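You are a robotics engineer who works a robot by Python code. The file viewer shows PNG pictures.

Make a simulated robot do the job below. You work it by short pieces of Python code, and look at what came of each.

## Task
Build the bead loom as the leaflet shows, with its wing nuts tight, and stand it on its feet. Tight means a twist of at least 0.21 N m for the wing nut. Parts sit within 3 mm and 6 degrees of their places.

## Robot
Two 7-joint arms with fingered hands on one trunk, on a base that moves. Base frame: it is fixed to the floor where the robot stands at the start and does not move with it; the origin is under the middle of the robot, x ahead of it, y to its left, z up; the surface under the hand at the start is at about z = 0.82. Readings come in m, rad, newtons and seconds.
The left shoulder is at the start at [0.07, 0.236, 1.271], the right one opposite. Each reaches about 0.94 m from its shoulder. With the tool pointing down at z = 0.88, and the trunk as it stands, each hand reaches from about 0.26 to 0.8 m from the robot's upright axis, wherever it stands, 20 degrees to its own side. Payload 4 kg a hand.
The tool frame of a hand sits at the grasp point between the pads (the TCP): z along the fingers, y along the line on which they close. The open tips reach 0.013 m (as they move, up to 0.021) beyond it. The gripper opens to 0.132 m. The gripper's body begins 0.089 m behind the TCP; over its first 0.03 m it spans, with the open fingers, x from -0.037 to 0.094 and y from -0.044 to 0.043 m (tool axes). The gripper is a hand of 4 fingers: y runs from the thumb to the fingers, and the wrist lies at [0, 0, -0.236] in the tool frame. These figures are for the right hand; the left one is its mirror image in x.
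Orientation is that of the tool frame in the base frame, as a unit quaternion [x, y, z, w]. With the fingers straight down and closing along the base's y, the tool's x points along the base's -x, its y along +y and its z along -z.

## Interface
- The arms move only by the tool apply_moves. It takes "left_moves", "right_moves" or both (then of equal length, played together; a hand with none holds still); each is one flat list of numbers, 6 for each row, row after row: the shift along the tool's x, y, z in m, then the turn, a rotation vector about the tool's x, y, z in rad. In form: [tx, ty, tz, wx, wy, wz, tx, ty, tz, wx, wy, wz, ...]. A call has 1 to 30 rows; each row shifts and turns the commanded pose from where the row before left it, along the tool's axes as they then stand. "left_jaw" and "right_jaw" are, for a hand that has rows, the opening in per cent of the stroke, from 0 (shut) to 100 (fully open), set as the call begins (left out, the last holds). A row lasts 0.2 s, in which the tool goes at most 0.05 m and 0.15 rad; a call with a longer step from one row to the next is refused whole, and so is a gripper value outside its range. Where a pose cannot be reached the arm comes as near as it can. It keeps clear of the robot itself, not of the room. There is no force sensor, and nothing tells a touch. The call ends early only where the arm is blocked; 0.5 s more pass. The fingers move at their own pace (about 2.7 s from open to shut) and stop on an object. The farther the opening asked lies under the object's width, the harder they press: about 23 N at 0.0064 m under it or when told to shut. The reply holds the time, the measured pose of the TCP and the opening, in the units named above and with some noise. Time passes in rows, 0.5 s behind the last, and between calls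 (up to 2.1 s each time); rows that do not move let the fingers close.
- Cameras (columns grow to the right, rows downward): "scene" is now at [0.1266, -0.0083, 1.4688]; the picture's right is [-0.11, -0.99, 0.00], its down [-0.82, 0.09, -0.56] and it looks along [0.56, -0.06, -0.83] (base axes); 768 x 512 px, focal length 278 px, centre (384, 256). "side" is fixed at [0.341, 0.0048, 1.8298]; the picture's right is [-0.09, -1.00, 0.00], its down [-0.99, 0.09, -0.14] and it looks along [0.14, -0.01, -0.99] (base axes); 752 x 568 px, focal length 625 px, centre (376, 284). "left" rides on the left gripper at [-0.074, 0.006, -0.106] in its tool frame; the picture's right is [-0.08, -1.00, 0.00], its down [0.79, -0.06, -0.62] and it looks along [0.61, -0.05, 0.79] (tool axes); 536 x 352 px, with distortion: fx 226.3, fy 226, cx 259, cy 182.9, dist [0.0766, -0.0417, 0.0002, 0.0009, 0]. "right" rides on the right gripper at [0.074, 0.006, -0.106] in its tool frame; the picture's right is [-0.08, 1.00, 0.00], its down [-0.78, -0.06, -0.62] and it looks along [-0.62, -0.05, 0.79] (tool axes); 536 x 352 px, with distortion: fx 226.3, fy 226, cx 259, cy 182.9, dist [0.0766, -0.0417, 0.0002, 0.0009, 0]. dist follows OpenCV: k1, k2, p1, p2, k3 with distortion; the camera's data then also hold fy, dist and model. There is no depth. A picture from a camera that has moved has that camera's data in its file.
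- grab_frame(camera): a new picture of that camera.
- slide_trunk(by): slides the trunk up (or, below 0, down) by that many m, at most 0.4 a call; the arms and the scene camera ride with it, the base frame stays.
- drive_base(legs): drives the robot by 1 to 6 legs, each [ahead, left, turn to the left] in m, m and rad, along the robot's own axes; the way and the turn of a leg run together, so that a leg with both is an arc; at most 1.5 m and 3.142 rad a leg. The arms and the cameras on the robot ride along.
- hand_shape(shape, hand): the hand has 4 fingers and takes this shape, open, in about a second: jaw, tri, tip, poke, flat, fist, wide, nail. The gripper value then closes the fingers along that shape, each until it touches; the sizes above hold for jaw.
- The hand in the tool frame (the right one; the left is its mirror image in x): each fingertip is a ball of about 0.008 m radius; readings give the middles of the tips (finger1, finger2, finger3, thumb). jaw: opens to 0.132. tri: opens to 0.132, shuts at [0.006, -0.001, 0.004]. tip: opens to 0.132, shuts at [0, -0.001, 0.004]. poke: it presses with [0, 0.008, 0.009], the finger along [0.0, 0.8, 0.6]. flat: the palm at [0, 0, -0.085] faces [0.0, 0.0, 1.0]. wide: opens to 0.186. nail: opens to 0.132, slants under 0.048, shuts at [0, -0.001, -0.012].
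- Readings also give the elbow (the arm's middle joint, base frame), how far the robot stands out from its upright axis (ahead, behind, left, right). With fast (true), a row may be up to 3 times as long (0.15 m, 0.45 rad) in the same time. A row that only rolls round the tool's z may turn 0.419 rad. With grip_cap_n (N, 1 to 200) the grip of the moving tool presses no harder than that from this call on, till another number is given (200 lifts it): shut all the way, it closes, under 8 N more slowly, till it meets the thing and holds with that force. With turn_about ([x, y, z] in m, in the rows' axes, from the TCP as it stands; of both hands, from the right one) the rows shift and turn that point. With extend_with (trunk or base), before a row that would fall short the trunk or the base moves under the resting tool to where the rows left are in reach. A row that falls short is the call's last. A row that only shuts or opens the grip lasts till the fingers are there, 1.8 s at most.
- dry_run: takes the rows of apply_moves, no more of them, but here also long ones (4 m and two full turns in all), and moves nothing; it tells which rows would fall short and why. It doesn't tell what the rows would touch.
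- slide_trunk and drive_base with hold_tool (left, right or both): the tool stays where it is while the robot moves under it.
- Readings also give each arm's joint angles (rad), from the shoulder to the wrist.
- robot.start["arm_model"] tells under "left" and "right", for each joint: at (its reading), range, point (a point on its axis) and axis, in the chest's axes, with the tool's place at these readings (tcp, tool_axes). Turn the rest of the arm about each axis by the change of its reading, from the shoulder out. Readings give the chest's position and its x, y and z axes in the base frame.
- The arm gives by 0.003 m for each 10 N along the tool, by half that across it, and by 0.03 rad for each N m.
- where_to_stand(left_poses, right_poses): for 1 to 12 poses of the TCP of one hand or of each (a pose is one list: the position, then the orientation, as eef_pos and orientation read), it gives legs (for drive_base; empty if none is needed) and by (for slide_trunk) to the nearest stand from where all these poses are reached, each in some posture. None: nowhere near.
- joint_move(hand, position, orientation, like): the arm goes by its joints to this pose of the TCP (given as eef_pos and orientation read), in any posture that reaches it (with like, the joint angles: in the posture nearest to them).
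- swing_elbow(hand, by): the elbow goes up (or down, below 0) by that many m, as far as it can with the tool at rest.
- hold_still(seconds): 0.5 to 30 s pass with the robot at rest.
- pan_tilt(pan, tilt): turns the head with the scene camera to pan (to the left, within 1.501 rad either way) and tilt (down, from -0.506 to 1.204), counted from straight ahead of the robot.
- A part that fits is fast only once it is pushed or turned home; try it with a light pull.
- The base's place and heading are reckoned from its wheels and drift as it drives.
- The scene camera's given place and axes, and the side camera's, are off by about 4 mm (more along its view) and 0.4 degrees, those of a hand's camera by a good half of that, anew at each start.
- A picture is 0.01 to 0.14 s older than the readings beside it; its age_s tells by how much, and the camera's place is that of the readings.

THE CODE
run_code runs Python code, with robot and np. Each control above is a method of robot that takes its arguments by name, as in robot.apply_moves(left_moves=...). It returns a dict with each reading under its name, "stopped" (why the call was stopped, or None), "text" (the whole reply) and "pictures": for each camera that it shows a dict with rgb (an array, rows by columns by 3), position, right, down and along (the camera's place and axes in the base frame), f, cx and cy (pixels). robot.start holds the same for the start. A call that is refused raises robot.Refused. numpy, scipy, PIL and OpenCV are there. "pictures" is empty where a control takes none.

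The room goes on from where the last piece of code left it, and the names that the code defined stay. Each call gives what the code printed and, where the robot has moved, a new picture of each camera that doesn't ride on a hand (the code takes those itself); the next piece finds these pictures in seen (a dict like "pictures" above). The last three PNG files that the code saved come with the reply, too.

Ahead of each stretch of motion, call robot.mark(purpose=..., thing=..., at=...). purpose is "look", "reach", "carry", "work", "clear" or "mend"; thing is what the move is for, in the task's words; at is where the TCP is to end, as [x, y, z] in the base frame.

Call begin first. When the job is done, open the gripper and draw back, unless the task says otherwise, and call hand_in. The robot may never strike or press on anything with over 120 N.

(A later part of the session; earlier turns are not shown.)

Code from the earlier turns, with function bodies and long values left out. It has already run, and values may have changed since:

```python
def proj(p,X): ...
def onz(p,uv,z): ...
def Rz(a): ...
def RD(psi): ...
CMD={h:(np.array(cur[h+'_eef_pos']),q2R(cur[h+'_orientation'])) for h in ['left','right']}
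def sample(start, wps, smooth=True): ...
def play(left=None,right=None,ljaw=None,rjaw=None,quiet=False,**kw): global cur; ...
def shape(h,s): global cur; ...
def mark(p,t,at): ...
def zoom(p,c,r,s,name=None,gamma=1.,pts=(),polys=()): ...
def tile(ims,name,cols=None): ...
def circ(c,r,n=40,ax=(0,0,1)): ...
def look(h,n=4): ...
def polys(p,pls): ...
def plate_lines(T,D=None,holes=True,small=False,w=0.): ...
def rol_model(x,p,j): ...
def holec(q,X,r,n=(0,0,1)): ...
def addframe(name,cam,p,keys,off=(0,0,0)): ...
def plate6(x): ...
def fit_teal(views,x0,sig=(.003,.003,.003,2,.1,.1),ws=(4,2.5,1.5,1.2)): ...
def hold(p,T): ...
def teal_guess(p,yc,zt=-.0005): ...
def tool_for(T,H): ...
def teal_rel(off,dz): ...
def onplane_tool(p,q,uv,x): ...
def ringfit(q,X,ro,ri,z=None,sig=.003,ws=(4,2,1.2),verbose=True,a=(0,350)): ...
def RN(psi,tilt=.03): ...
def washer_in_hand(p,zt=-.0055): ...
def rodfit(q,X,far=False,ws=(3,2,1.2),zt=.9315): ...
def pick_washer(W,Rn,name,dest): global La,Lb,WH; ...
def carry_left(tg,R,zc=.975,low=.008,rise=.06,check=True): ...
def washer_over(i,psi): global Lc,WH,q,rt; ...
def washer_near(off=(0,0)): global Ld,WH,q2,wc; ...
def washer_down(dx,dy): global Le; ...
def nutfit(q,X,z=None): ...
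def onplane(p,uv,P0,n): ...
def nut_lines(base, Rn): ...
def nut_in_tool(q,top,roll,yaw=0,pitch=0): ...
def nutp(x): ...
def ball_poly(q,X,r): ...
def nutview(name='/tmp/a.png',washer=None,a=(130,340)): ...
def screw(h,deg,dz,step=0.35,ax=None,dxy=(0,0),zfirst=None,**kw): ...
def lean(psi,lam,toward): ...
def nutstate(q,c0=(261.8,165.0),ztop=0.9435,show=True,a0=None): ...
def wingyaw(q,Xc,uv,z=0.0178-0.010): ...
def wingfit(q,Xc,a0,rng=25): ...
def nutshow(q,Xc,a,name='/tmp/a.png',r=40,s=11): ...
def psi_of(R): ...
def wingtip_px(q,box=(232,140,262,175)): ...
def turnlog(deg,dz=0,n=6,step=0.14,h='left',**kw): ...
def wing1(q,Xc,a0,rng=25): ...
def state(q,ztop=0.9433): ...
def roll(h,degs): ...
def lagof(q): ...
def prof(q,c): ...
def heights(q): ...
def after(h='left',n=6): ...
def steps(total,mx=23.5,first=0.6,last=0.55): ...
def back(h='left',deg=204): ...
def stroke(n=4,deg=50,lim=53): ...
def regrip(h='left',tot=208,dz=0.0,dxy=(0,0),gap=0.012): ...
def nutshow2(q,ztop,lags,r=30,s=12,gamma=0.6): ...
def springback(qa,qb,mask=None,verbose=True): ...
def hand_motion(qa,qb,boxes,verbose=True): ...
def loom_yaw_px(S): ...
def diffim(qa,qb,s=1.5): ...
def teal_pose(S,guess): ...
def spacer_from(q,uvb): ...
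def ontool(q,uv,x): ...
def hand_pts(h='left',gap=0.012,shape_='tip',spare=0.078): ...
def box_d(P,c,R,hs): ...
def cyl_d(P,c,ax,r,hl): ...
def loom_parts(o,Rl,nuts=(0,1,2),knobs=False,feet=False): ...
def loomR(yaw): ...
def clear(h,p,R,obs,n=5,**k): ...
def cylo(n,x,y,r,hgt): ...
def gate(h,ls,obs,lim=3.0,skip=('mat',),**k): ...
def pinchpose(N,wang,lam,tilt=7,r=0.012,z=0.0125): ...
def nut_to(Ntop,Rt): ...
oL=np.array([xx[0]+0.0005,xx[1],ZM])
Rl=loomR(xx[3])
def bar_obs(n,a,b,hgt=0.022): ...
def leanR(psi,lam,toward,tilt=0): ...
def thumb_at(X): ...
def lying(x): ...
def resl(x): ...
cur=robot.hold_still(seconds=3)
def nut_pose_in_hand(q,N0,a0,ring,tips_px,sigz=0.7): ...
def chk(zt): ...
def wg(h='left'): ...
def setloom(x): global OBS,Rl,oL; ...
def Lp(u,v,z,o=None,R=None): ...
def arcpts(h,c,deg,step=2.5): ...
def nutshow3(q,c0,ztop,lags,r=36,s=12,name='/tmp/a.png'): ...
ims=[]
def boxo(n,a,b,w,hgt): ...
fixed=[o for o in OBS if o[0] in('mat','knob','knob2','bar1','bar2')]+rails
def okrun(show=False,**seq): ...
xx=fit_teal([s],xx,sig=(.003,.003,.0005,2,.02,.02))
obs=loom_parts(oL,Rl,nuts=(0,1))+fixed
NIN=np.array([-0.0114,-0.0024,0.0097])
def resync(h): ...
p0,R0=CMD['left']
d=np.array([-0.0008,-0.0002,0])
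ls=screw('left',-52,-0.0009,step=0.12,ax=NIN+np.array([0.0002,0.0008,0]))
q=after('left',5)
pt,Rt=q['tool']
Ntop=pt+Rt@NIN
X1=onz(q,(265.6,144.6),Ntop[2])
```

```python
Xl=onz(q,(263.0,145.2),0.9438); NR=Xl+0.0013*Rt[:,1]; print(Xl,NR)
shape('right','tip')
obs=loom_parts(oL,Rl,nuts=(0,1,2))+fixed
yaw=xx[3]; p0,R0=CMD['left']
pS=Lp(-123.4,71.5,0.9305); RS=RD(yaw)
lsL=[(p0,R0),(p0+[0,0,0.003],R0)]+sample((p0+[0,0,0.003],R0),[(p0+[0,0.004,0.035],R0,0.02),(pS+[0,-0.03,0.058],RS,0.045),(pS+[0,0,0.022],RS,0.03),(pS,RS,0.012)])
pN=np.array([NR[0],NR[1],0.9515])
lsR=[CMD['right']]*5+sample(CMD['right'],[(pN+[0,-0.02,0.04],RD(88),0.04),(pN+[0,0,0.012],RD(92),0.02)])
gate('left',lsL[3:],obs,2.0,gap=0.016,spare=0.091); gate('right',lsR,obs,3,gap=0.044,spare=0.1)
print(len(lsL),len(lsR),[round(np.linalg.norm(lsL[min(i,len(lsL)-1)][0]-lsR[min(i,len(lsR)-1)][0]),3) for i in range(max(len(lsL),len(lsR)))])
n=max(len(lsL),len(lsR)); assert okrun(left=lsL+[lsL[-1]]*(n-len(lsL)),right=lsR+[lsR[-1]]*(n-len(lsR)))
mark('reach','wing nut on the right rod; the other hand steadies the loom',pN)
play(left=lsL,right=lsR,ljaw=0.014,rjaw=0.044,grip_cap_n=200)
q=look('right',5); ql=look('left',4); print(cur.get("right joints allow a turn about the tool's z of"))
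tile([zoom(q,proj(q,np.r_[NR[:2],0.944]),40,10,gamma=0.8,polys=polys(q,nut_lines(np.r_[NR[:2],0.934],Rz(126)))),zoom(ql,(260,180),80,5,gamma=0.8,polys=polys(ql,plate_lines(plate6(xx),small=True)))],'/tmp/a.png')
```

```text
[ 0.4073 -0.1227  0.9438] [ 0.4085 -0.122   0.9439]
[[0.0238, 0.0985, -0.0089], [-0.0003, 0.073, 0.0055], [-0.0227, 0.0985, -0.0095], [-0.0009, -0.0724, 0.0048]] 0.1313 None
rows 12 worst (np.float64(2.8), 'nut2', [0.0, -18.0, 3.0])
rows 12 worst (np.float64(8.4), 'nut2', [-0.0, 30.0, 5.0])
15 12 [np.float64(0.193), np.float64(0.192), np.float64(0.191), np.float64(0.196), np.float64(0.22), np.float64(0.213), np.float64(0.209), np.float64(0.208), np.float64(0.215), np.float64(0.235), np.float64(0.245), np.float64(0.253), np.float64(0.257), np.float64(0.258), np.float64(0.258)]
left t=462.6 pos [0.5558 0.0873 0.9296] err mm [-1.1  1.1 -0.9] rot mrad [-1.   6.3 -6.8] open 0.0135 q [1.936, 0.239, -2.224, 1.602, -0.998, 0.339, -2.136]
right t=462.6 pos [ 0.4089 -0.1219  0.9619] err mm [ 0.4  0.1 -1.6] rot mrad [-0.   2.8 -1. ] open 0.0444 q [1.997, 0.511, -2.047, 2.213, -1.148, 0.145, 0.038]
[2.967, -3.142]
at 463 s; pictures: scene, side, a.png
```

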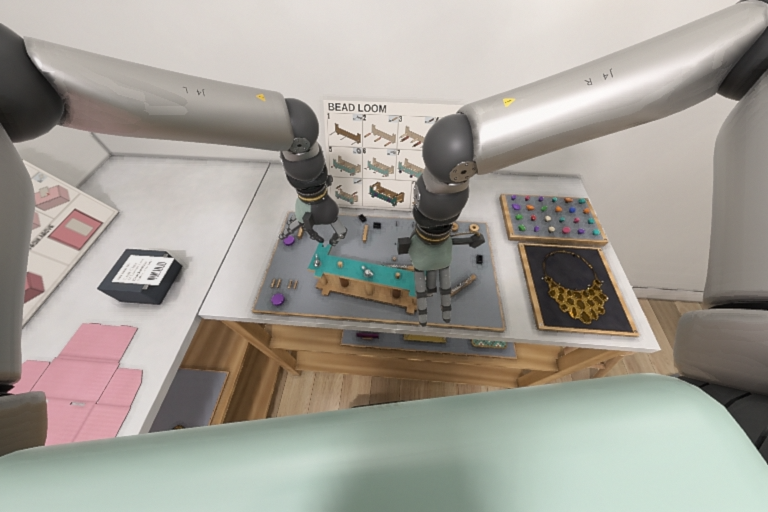

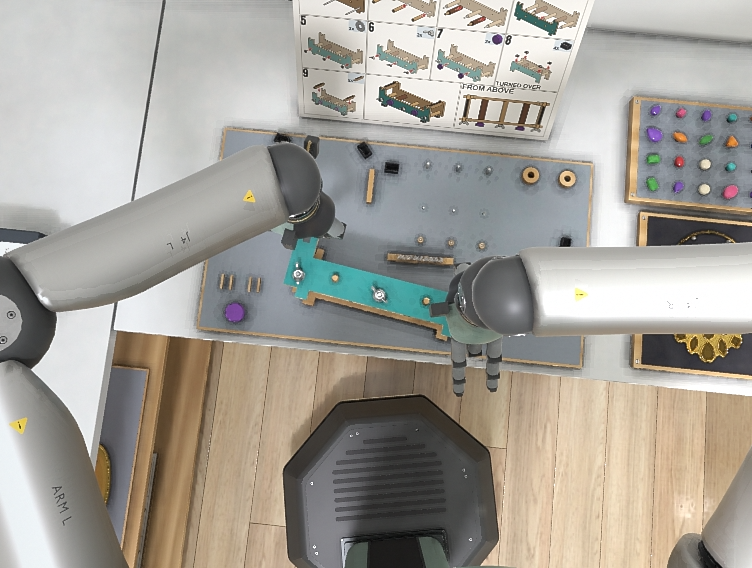

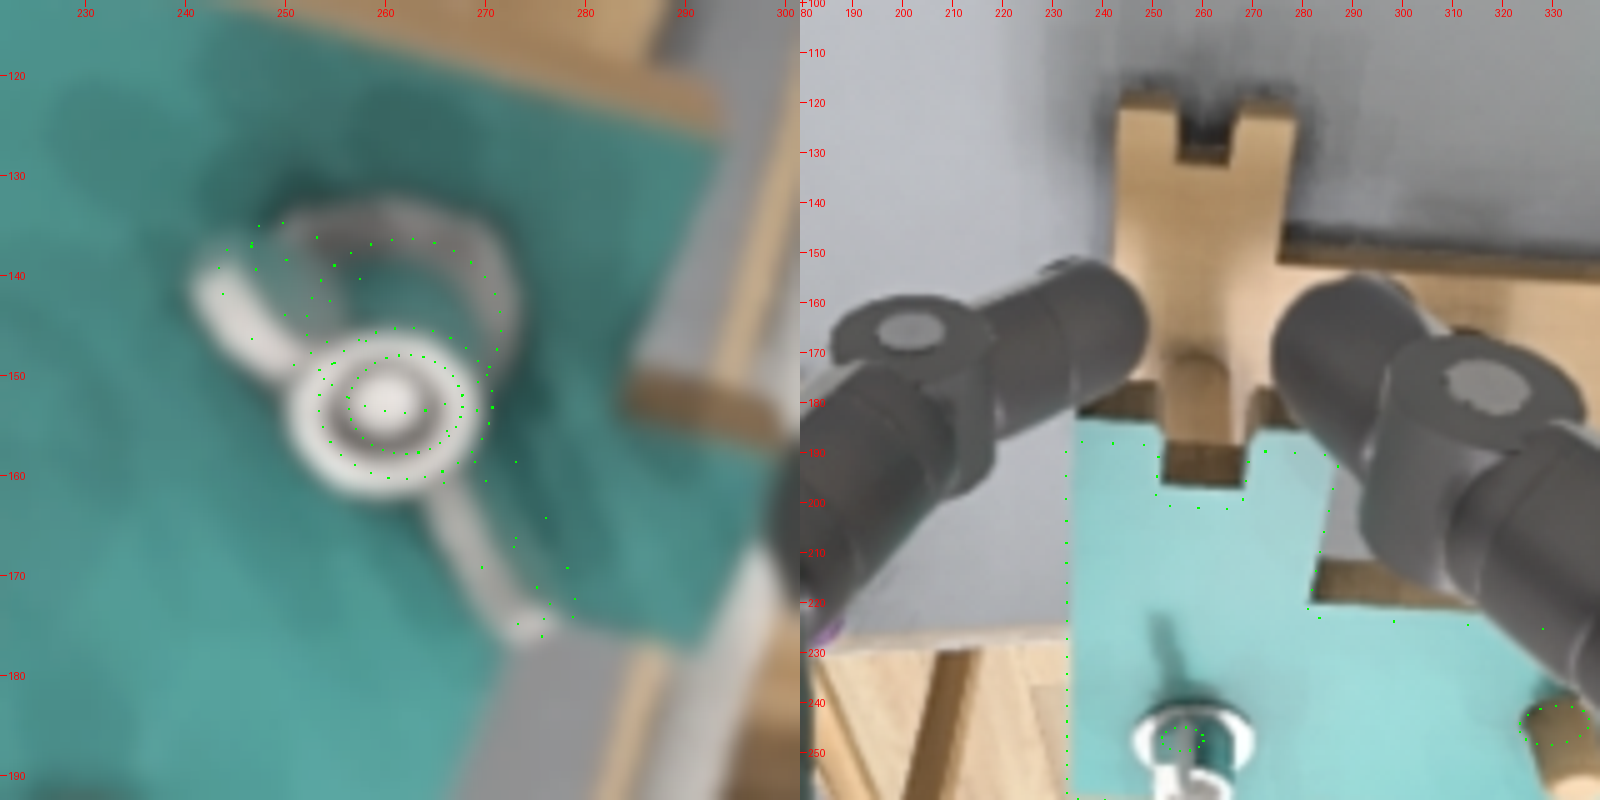

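```python
Xc,T,c=nutstate(q,(260,153.8),0.9438); a=wingfit(q,Xc,126,25); print(a)
def chkh(h,zt,c0=None,show=True):
    q=after(h,4); c0=(259.5,163.5) if c0 is None else c0
    Xc,T,c=nutstate(q,c0,zt,show=False); ps=psi_of(q['tool'][1]); a=wing1(q,Xc,ps+52,30)
    print('  nut',Xc,'px',c.round(1),'tool',(T*1e3).round(1),'psi',round(ps,1),'wing',round(a,1),'lag',round(a-ps,1),'gap',round((q['tips'][1][1]-q['tips'][3][1])*1e3-16.8,1),cur[h+'_opening'])
    ims.append(zoom(q,(260,160),36,7,gamma=0.7)); return q,T,a-ps
tg=(Xc[:2]*0.65+NR[:2]*0.35); p0,R0=CMD['right']; bR=q['tool'][0]-p0
p1=np.r_[tg,0.951]-bR; print(p1-p0)
mark('work','wing nut on the right rod: screw down',p1)
play(right=[(p0*0.4+p1*0.6,RD(95)),(p1,RD(98))],rjaw=0.013,quiet=True)
ims=[]; zt=0.9438
play(right=roll('right',steps(-71)),quiet=True); q,T,lag=chkh('right',zt)
play(right=roll('right',steps(177,first=0.6,last=0.7)),rjaw=0.044,quiet=True); q2,T2,lag=chkh('right',zt)
print(cur.get("right joints allow a turn about the tool's z of"))
tile(ims,'/tmp/a.png')
```

```text
ring px [259.99 153.9 ] r 9.46 world [ 0.4098 -0.1213  0.9438] tool mm [-0.87 -0.31 18.52] | hand rot err mrad [-0.4  2.9 -0.7] pos err [ 1.1 -0.2 -1.2] tips [ -0.6  30.3   5.3  -0.2 -31.7   4.1]
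126.0
[-0.0002  0.0006 -0.0113]
  psi cmd 27.0 rot err [0.1 1.5 0.6] pos err [ 1.4 -0.  -0.4] tips [  0.3  13.6   5.5   0.7 -16.8   3.3]
  nut [ 0.4114 -0.1239  0.9438] px [255.5 162.6] tool [-0.4 -3.   8. ] psi 27.0 wing 77.5 lag 50.5 gap 13.6 0.013
  psi cmd -156.0 rot err [-3.5  1.2  6. ] pos err [1.2 0.4 0. ] tips [  0.2  30.3   4.6  -0.3 -31.1   2.1]
  nut [ 0.4091 -0.1238  0.9438] px [264.5 163.1] tool [-1.5  2.4  8.4] psi -155.7 wing -133.7 lag 22.0 gap 44.6 0.0446
[4.887, -1.222]
at 469 s; pictures: scene, side, a.png
```

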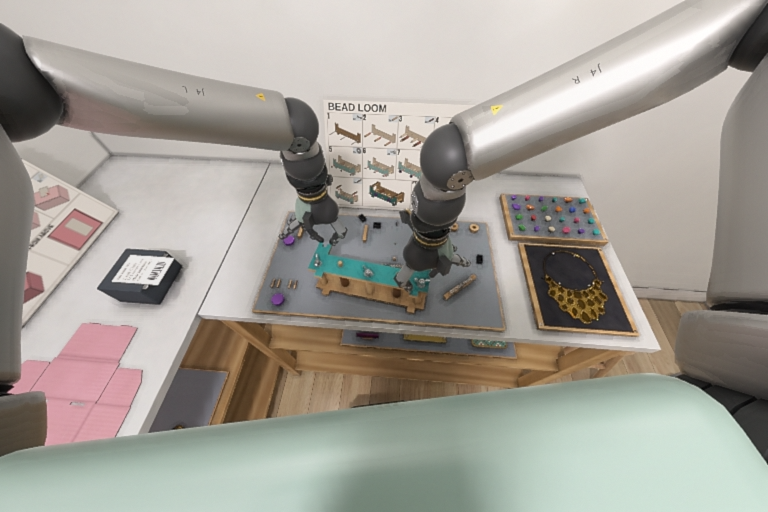

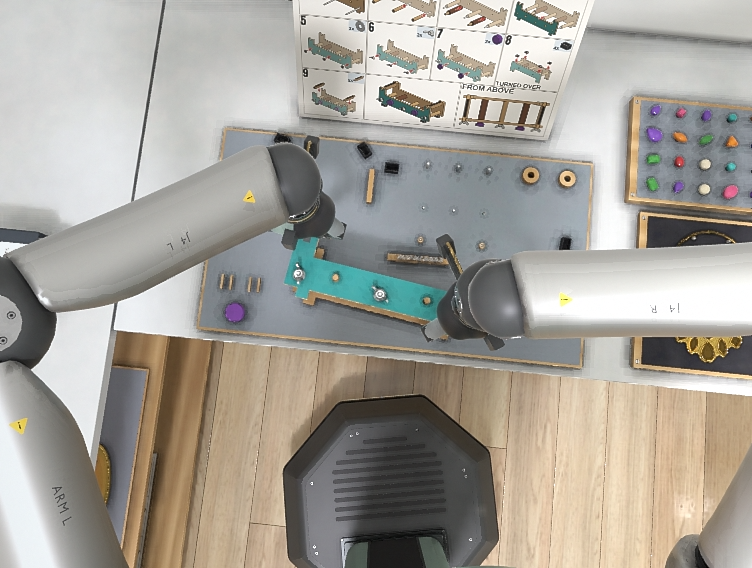

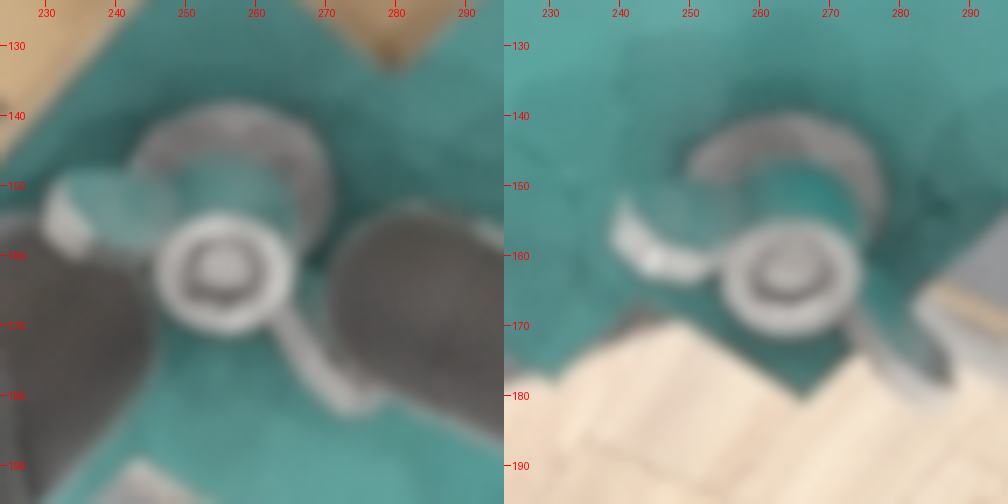

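```python
ims=[]
play(right=screw('right',24,-0.0003,0.145,dxy=(0.0007,-0.0025)),rjaw=0.013,quiet=True)
play(right=roll('right',steps(-201)),quiet=True); zt-=0.0005; q,T,lag=chkh('right',zt)
for k in range(2):
    if abs(lag-51)>8 or np.hypot(T[0]+0.001,T[1]+0.0003)>0.002: print('check'); break
    regrip('right',201,dz=-0.0005,gap=0.013)
    play(right=roll('right',steps(-201)),quiet=True); zt-=0.0005; q,T,lag=chkh('right',zt)
tile(ims,'/tmp/a.png')
```

```text
psi cmd 27.0 rot err [1.2 1.  2. ] pos err [ 0.9  0.4 -0.8] tips [  0.   15.4   5.1  -0.3 -16.4   3.3]
  nut [ 0.4109 -0.1235  0.9433] px [259.6 163.4] tool [-1.  -0.5  7.8] psi 27.1 wing 81.6 lag 54.5 gap 15.0 0.0121
  psi cmd 27.0 rot err [ 0.4 -0.4  3.3] pos err [ 0.8  0.4 -0.6] tips [ -0.6   8.1   1.9   0.2 -12.8   0.6]
  nut [ 0.4117 -0.1225  0.9428] px [260.8 164.7] tool [-2.2  0.1  8. ] psi 27.2 wing 60.7 lag 33.5 gap 4.1 0.0125
check
at 478 s; pictures: scene, side, a.png
```

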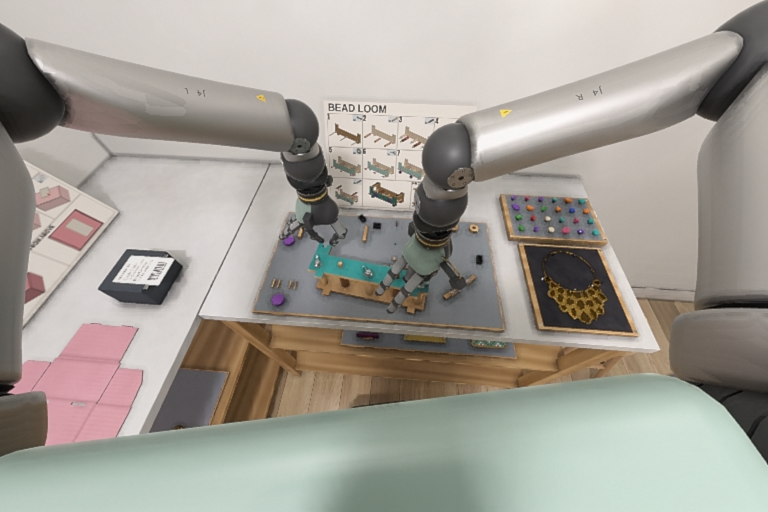

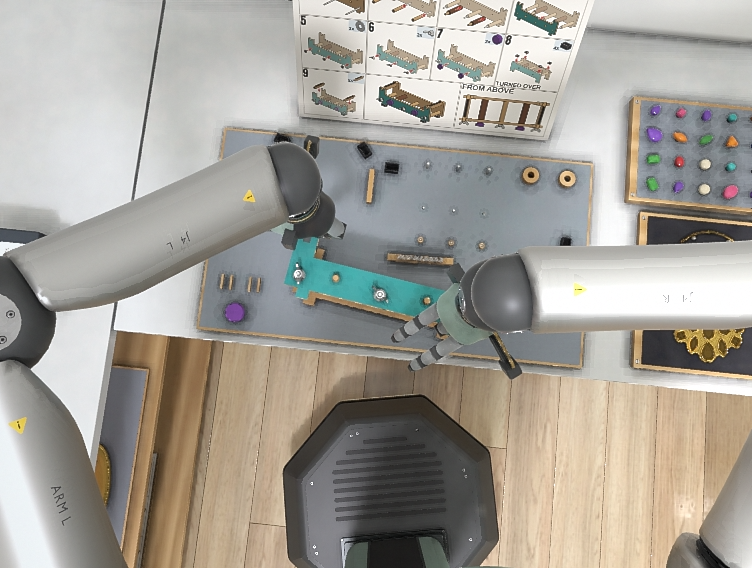

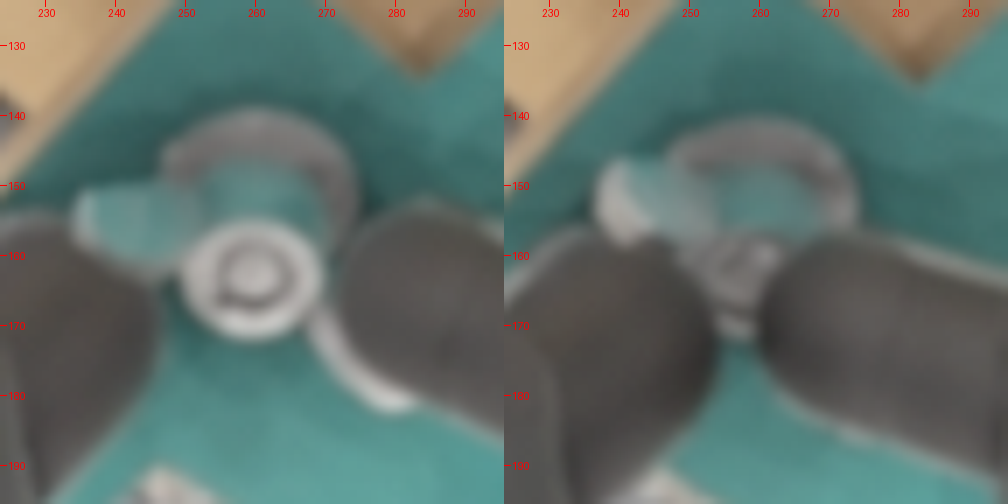

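```python
ims=[]
for k in range(3):
    regrip('right',201,dz=-0.0005,gap=0.014)
    play(right=roll('right',steps(-201)),quiet=True); zt-=0.0005; q,T,lag=chkh('right',zt)
    if (lag>62) or np.hypot(T[0]+0.001,T[1]+0.0003)>0.0025: print('check'); break
tile(ims,'/tmp/a.png')
```

```text
psi cmd 27.0 rot err [0.4 0.2 1.5] pos err [0.8 0.4 0. ] tips [  0.3  15.5   4.7  -0.5 -16.9   3.4]
  nut [ 0.4113 -0.1235  0.9423] px [259.5 163.1] tool [-1.4 -0.7  8.6] psi 27.1 wing 81.6 lag 54.5 gap 15.6 0.0142
  psi cmd 27.0 rot err [ 0.3 -0.   0.9] pos err [0.4 0.6 0.1] tips [  0.   15.1   5.1  -0.1 -17.    3.9]
  nut [ 0.4104 -0.1231  0.9418] px [260.1 162.5] tool [-1.1 -0.3  8.7] psi 27.1 wing 81.1 lag 54.0 gap 15.3 0.0159
  psi cmd 27.0 rot err [ 3.3 -2.2 -0.7] pos err [ 0.7  0.9 -0. ] tips [  0.6  14.7   5.6  -0.4 -16.4   3.1]
  nut [ 0.411  -0.1237  0.9413] px [258.5 162.4] tool [-0.9 -1.2  8.6] psi 27.0 wing 81.5 lag 54.5 gap 14.3 0.0137
at 496 s; pictures: scene, side, a.png
```

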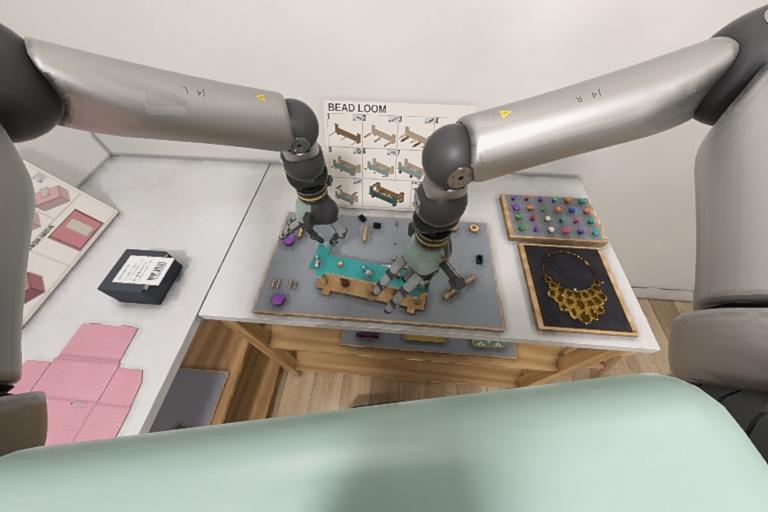

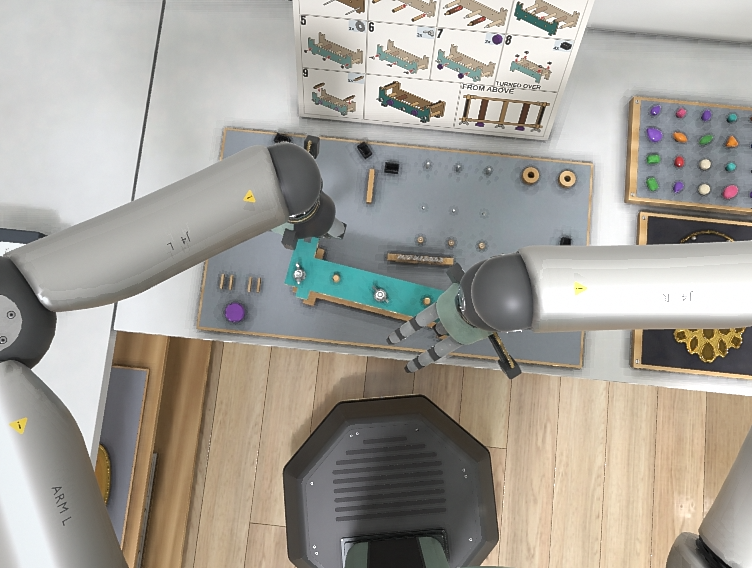

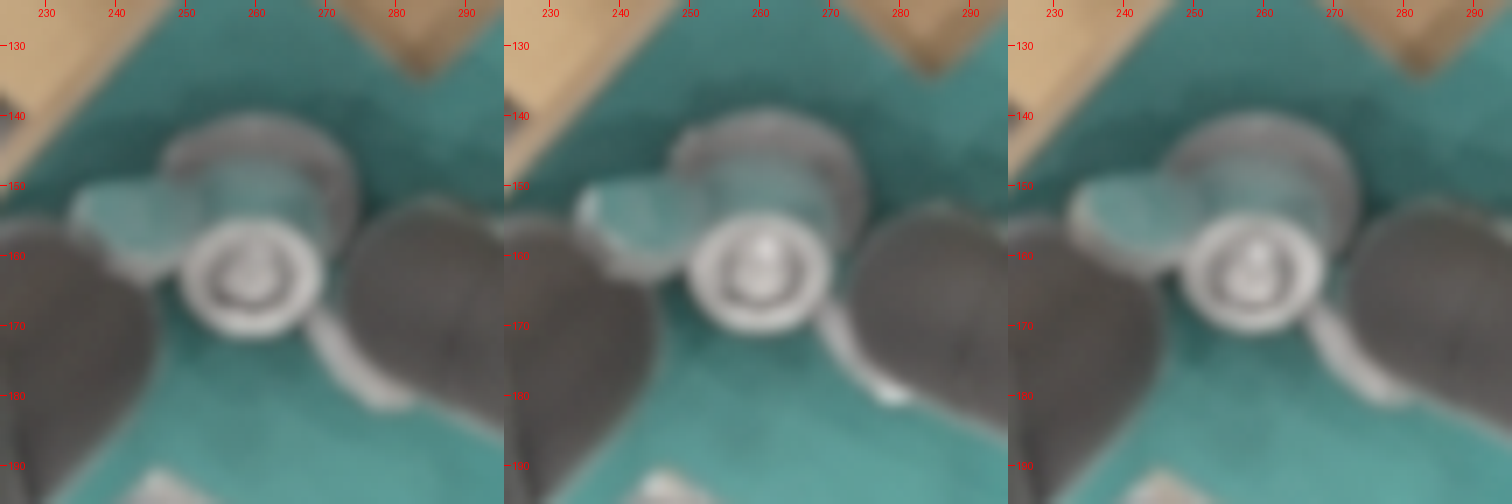

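```python
ims=[]
for k in range(2):
    regrip('right',201,dz=-0.0007,gap=0.014)
    play(right=roll('right',steps(-201)),quiet=True); zt-=0.0005; q,T,lag=chkh('right',zt)
    if (lag>60) or np.hypot(T[0]+0.001,T[1]+0.0003)>0.0025: print('check'); break
ql=look('left',4); ims.append(zoom(ql,(260,180),42,6,gamma=0.8))
tile(ims,'/tmp/a.png'); print(CMD['right'][0],q['tool'][0])
```

```text
psi cmd 27.0 rot err [4.4 0.1 1.4] pos err [ 0.9  0.9 -1. ] tips [ -0.1  15.4   5.4  -0.2 -17.    4.1]
  nut [ 0.4106 -0.1237  0.9408] px [258.6 162.7] tool [-0.4 -1.1  7.4] psi 27.1 wing 82.6 lag 55.5 gap 15.6 0.013
  psi cmd 27.0 rot err [4.  0.3 2.1] pos err [0.5 0.9 0.5] tips [ -0.5  15.5   5.3  -0.4 -17.2   3.1]
  nut [ 0.411  -0.1232  0.9403] px [258.9 162.9] tool [-1.3 -1.   8.7] psi 27.1 wing 82.1 lag 55.0 gap 15.9 0.0137
[ 0.4089 -0.1239  0.9485] [ 0.4094 -0.123   0.949 ]
at 507 s; pictures: scene, side, a.png
```

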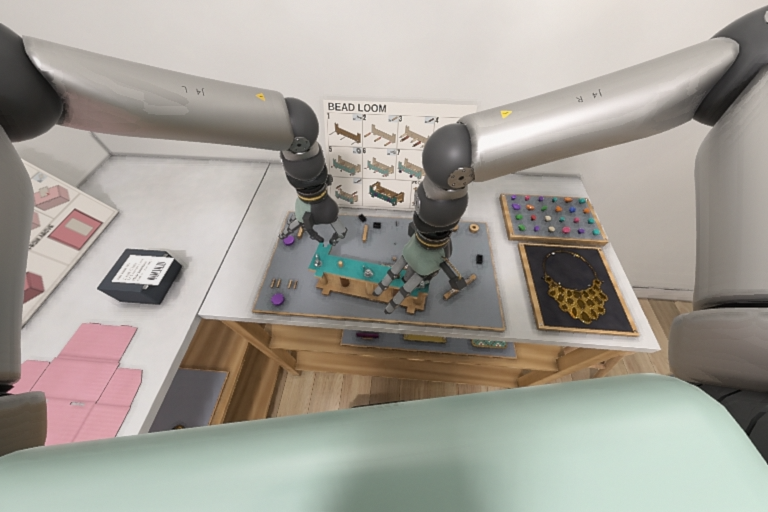

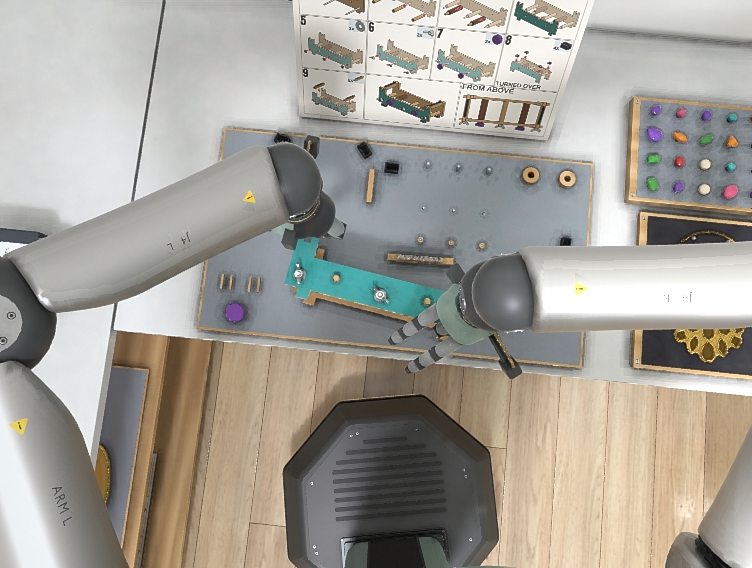

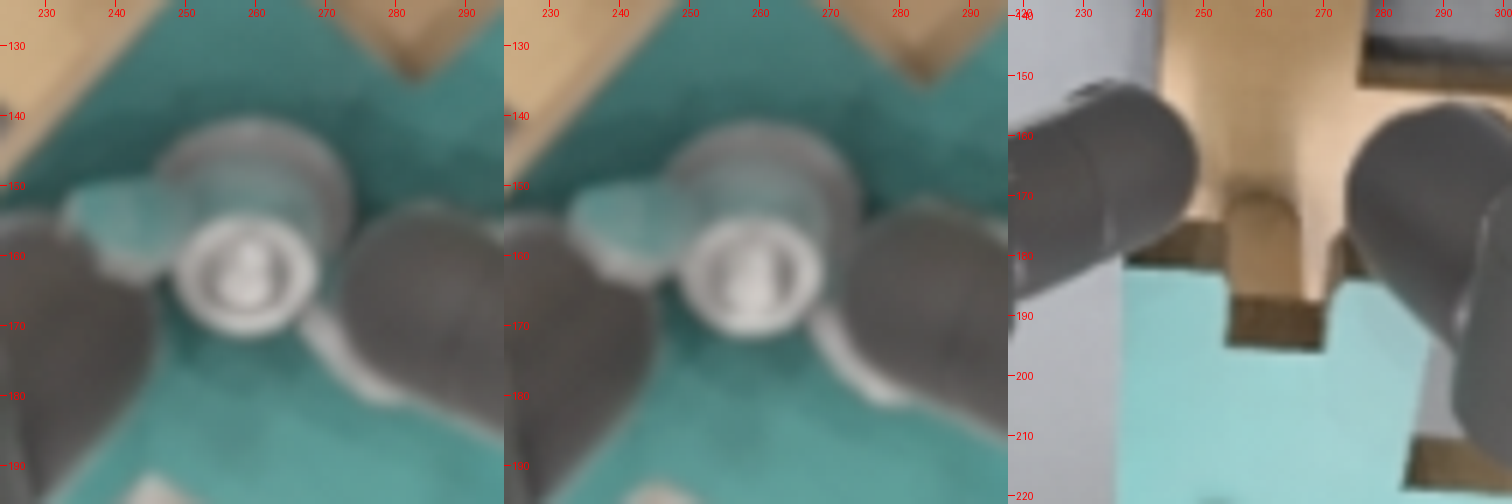

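```python
ims=[]
regrip('right',201,dz=-0.0012,gap=0.013)
mark('work','wing nut on the right rod: tighten',CMD['right'][0])
play(right=roll('right',steps(-131)),quiet=True); zt=0.9403; q,T,lag=chkh('right',zt)
if lag<57:
    play(right=roll('right',[-8,-12,-12,-8]),quiet=True); q,T,lag=chkh('right',zt)
ql=look('left',4); ims.append(zoom(ql,(260,180),42,6,gamma=0.8))
tile(ims,'/tmp/a.png'); print(q['tips'])
xx[:2]+=[0.0003,-0.0012]; setloom(xx); obs=loom_parts(oL,Rl,nuts=(0,1))+fixed
for ps in (27,0,-10,-20,-30,-45):
    print(ps,[clear('right',CMD['right'][0],RD(ps),[o for o in obs if o[0] in('nut1','pin')],1,gap=0.013,spare=sp)[0][:2] for sp in (0.091,0.1)])
```

```text
psi cmd -263.0 rot err [1.5 2.  1.2] pos err [0.7 0.5 0.3] tips [ -0.3  15.8   6.2  -0.3 -16.7   3.3]
  nut [ 0.41   -0.1219  0.9403] px [259.7 164.2] tool [-1.5 -0.5  7.3] psi -262.9 wing -203.9 lag 59.0 gap 15.7 0.0137
[[ 0.0229  0.1019 -0.0121]
 [-0.0003  0.0158  0.0062]
 [-0.0234  0.1031 -0.0132]
 [-0.0003 -0.0167  0.0033]]
27 [(np.float64(33.6), 'pin'), (np.float64(33.6), 'pin')]
0 [(np.float64(6.0), 'nut1'), (np.float64(2.2), 'nut1')]
-10 [(np.float64(6.1), 'nut1'), (np.float64(1.0), 'nut1')]
-20 [(np.float64(13.8), 'nut1'), (np.float64(8.4), 'nut1')]
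-30 [(np.float64(5.2), 'nut1'), (np.float64(0.4), 'nut1')]
-45 [(np.float64(11.9), 'nut1'), (np.float64(9.6), 'nut1')]
at 512 s; pictures: scene, side, a.png
```

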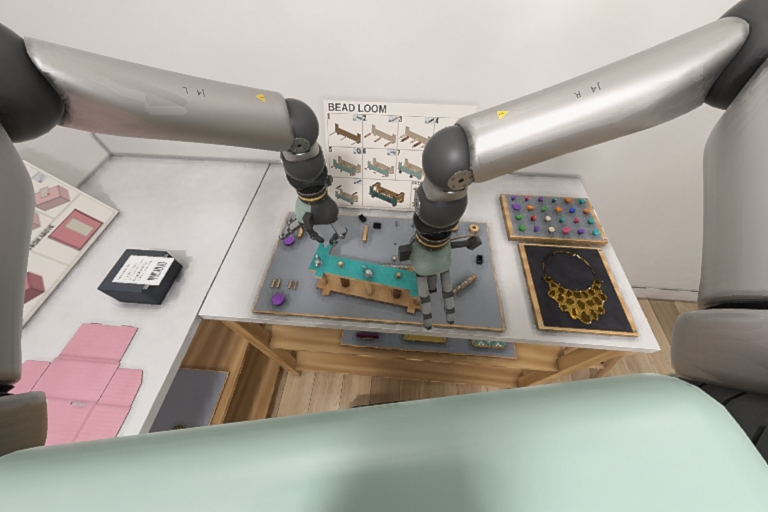

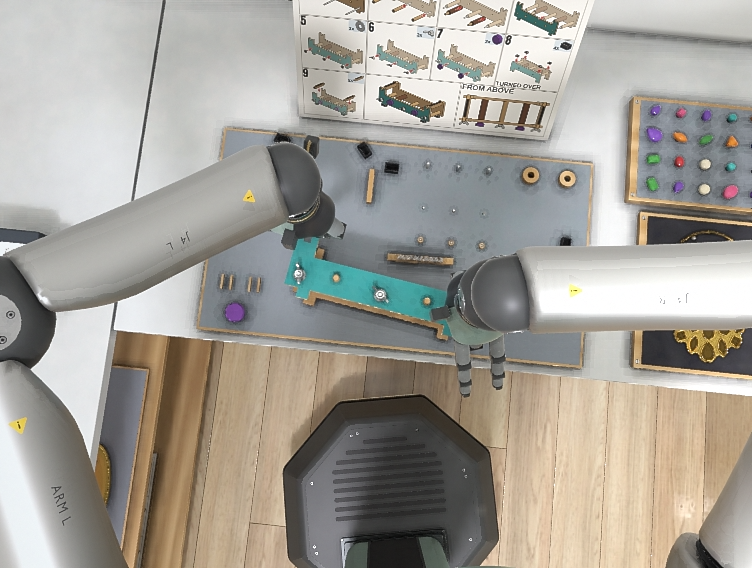

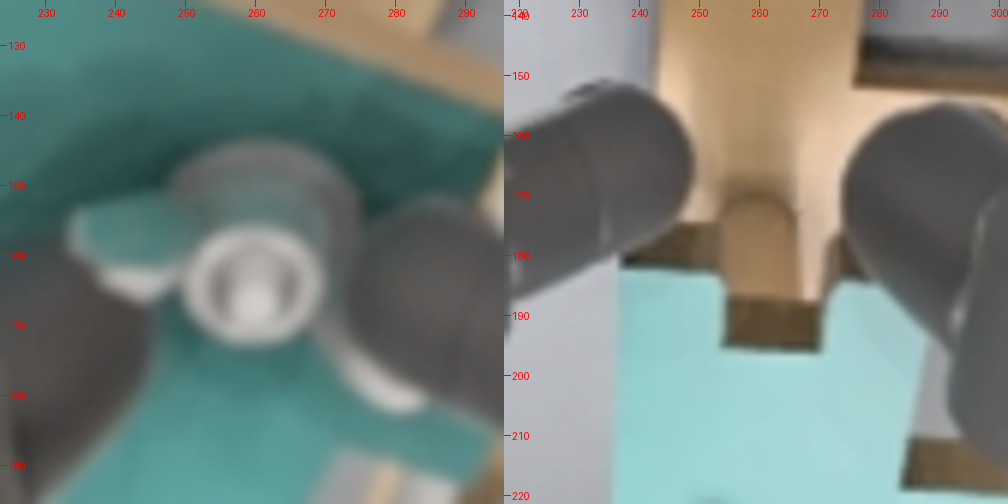

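```python
ims=[]
for k in range(2):
    play(right=roll('right',[-7,-10.5,-10.5,-7]),quiet=True); q,T,lag=chkh('right',zt); ims[-1]=nutshow3(q,(259.7,164.2),zt,[56,66],s=9,name=None)
    if lag>66 or lag<45: break
ql=look('left',4); ims.append(zoom(ql,(260,180),42,7,gamma=0.8))
tile(ims,'/tmp/a.png')
```

```text
psi cmd 62.0 rot err [3.6 2.5 2.1] pos err [0.6 0.6 0.4] tips [  0.   15.4   4.8   0.3 -17.    4.6]
  nut [ 0.4108 -0.1224  0.9403] px [259.3 164.2] tool [-1.4 -0.8  7.4] psi 62.1 wing 118.1 lag 56.0 gap 15.6 0.0139
  psi cmd 27.0 rot err [2.1 0.6 7.3] pos err [1.  0.6 0.5] tips [  0.   15.4   4.8   0.3 -17.    4.6]
  nut [ 0.4115 -0.1234  0.9403] px [259.1 163.9] tool [-1.4 -0.9  7.4] psi 27.4 wing 82.9 lag 55.5 gap 15.6 0.0146
at 515 s; pictures: scene, side, a.png
```

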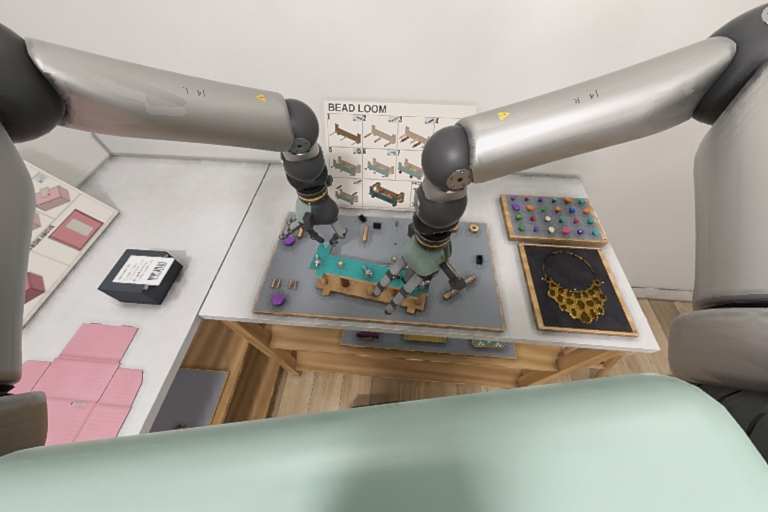

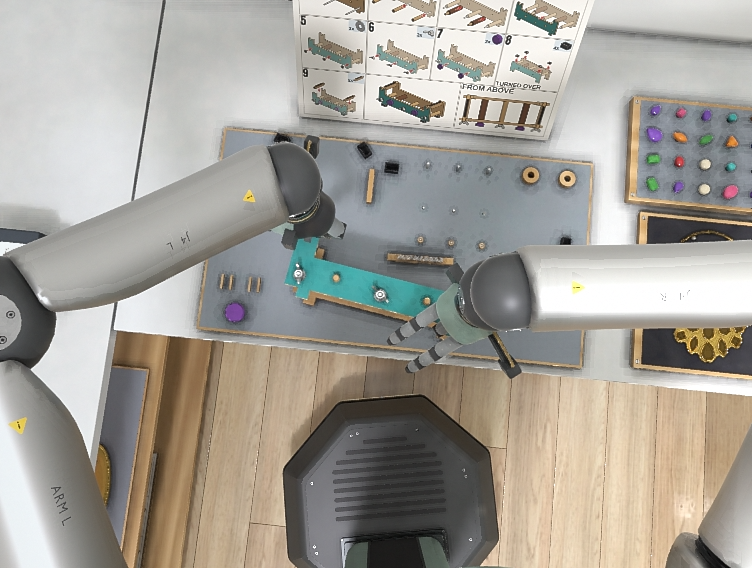

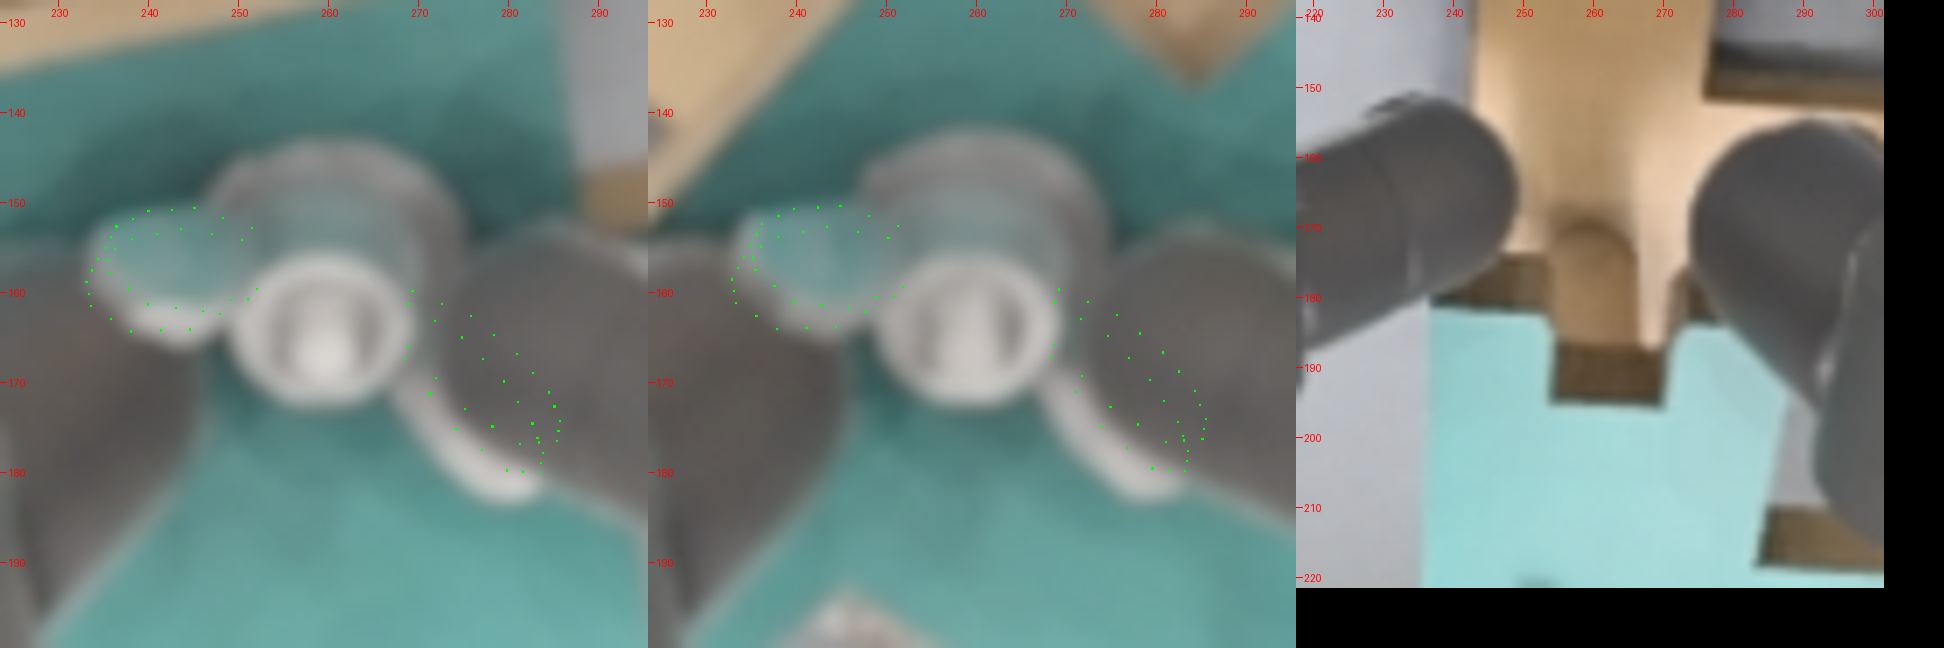

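```python
ims=[]
play(right=roll('right',[-6,-9,-9,-6]),quiet=True); q,T,lag=chkh('right',zt); ims[-1]=nutshow3(q,(259.7,164.2),zt,[56,66],s=9,name=None); print('gauge',wg('right'),q['tips'][[0,2]])
ql=look('left',4); ims.append(zoom(ql,(260,180),42,7,gamma=0.8))
tile(ims,'/tmp/a.png')
```

```text
psi cmd -3.0 rot err [ 3.1 -1.1  6.4] pos err [1.1 1.4 0.5] tips [  0.   15.4   4.8   0.3 -17.    4.6]
  nut [ 0.4107 -0.1241  0.9403] px [258.  163.1] tool [-0.8 -1.5  7.5] psi -2.6 wing 53.4 lag 56.0 gap 15.6 0.0146
gauge 4.4 [[ 0.0229  0.1019 -0.0121]
 [-0.0234  0.1031 -0.0132]]
at 516 s; pictures: scene, side, a.png
```

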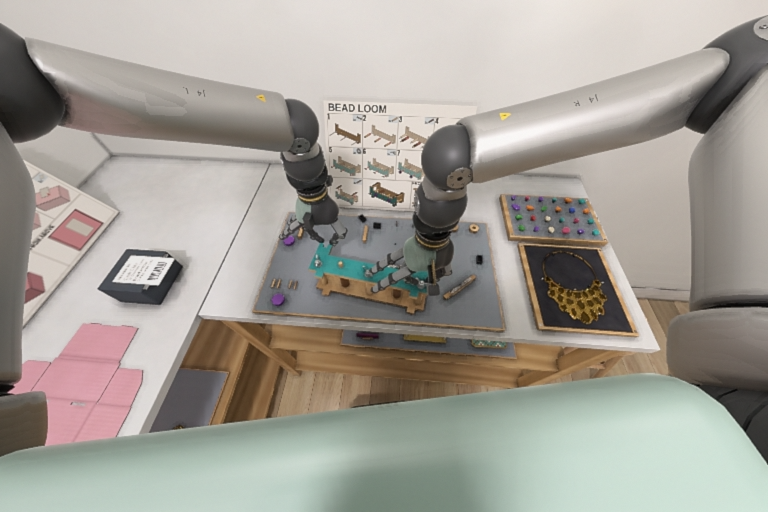

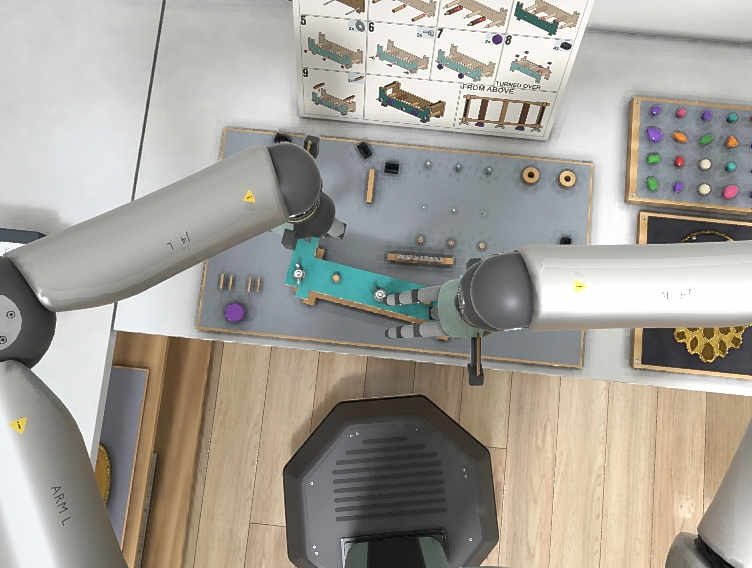

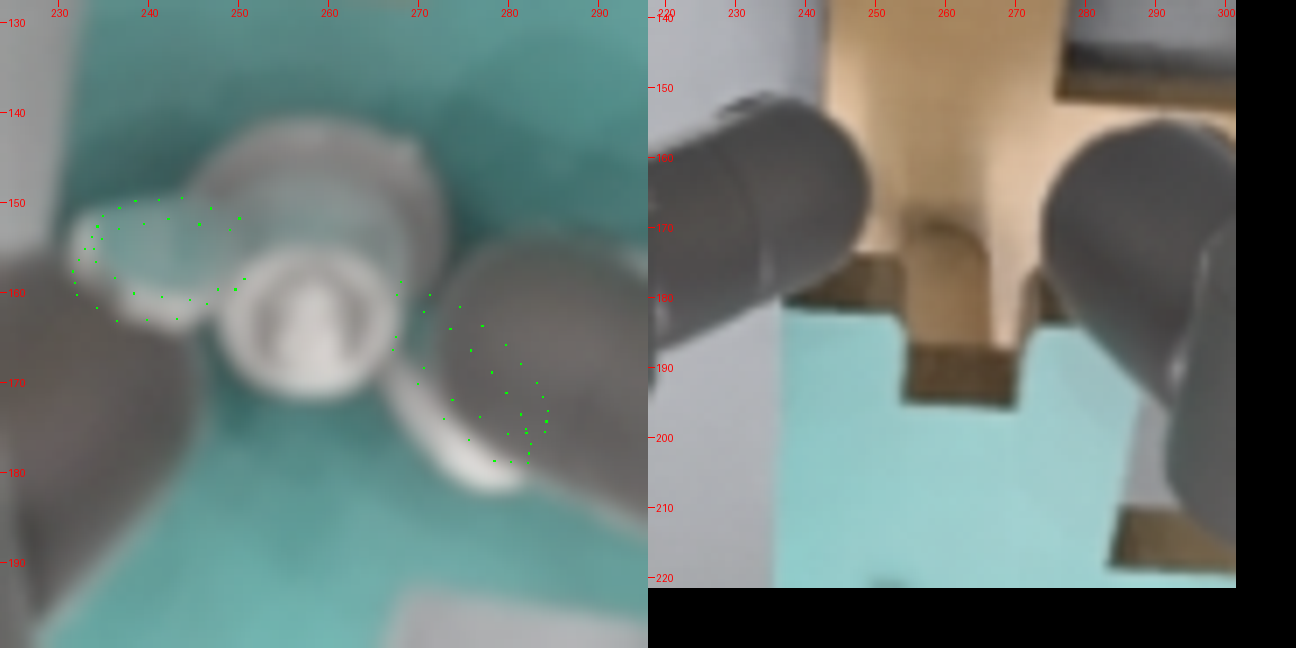

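```python
ims=[]; pl0,Rl0=CMD['left']; dv=Rl[:,1]*0.004
play(right=roll('right',[-7,-9,-9,-9,-6]),left=[(pl0+dv*0.5,Rl0),(pl0+dv,Rl0)],quiet=True); q,T,lag=chkh('right',zt); ims[-1]=nutshow3(q,(259.7,164.2),zt,[56,66],s=9,name=None); print('gauge',wg('right'),q['tips'][[0,2]])
ql=look('left',4); ims.append(zoom(ql,(260,180),42,7,gamma=0.8))
tile(ims,'/tmp/a.png')
```

```text
psi cmd -43.0 rot err [ 3.2 -0.6  4.9] pos err [1.3 1.  0.1] tips [ -0.1  13.4   4.6  -0.7 -16.6   2.3]
  nut [ 0.4113 -0.1214  0.9403] px [263.5 161.8] tool [0.2 1.9 7. ] psi -42.7 wing 0.3 lag 43.0 gap 13.2 0.013
gauge 5.1 [[ 0.0229  0.1019 -0.0121]
 [-0.0234  0.1031 -0.0132]]
at 517 s; pictures: scene, side, a.png
```

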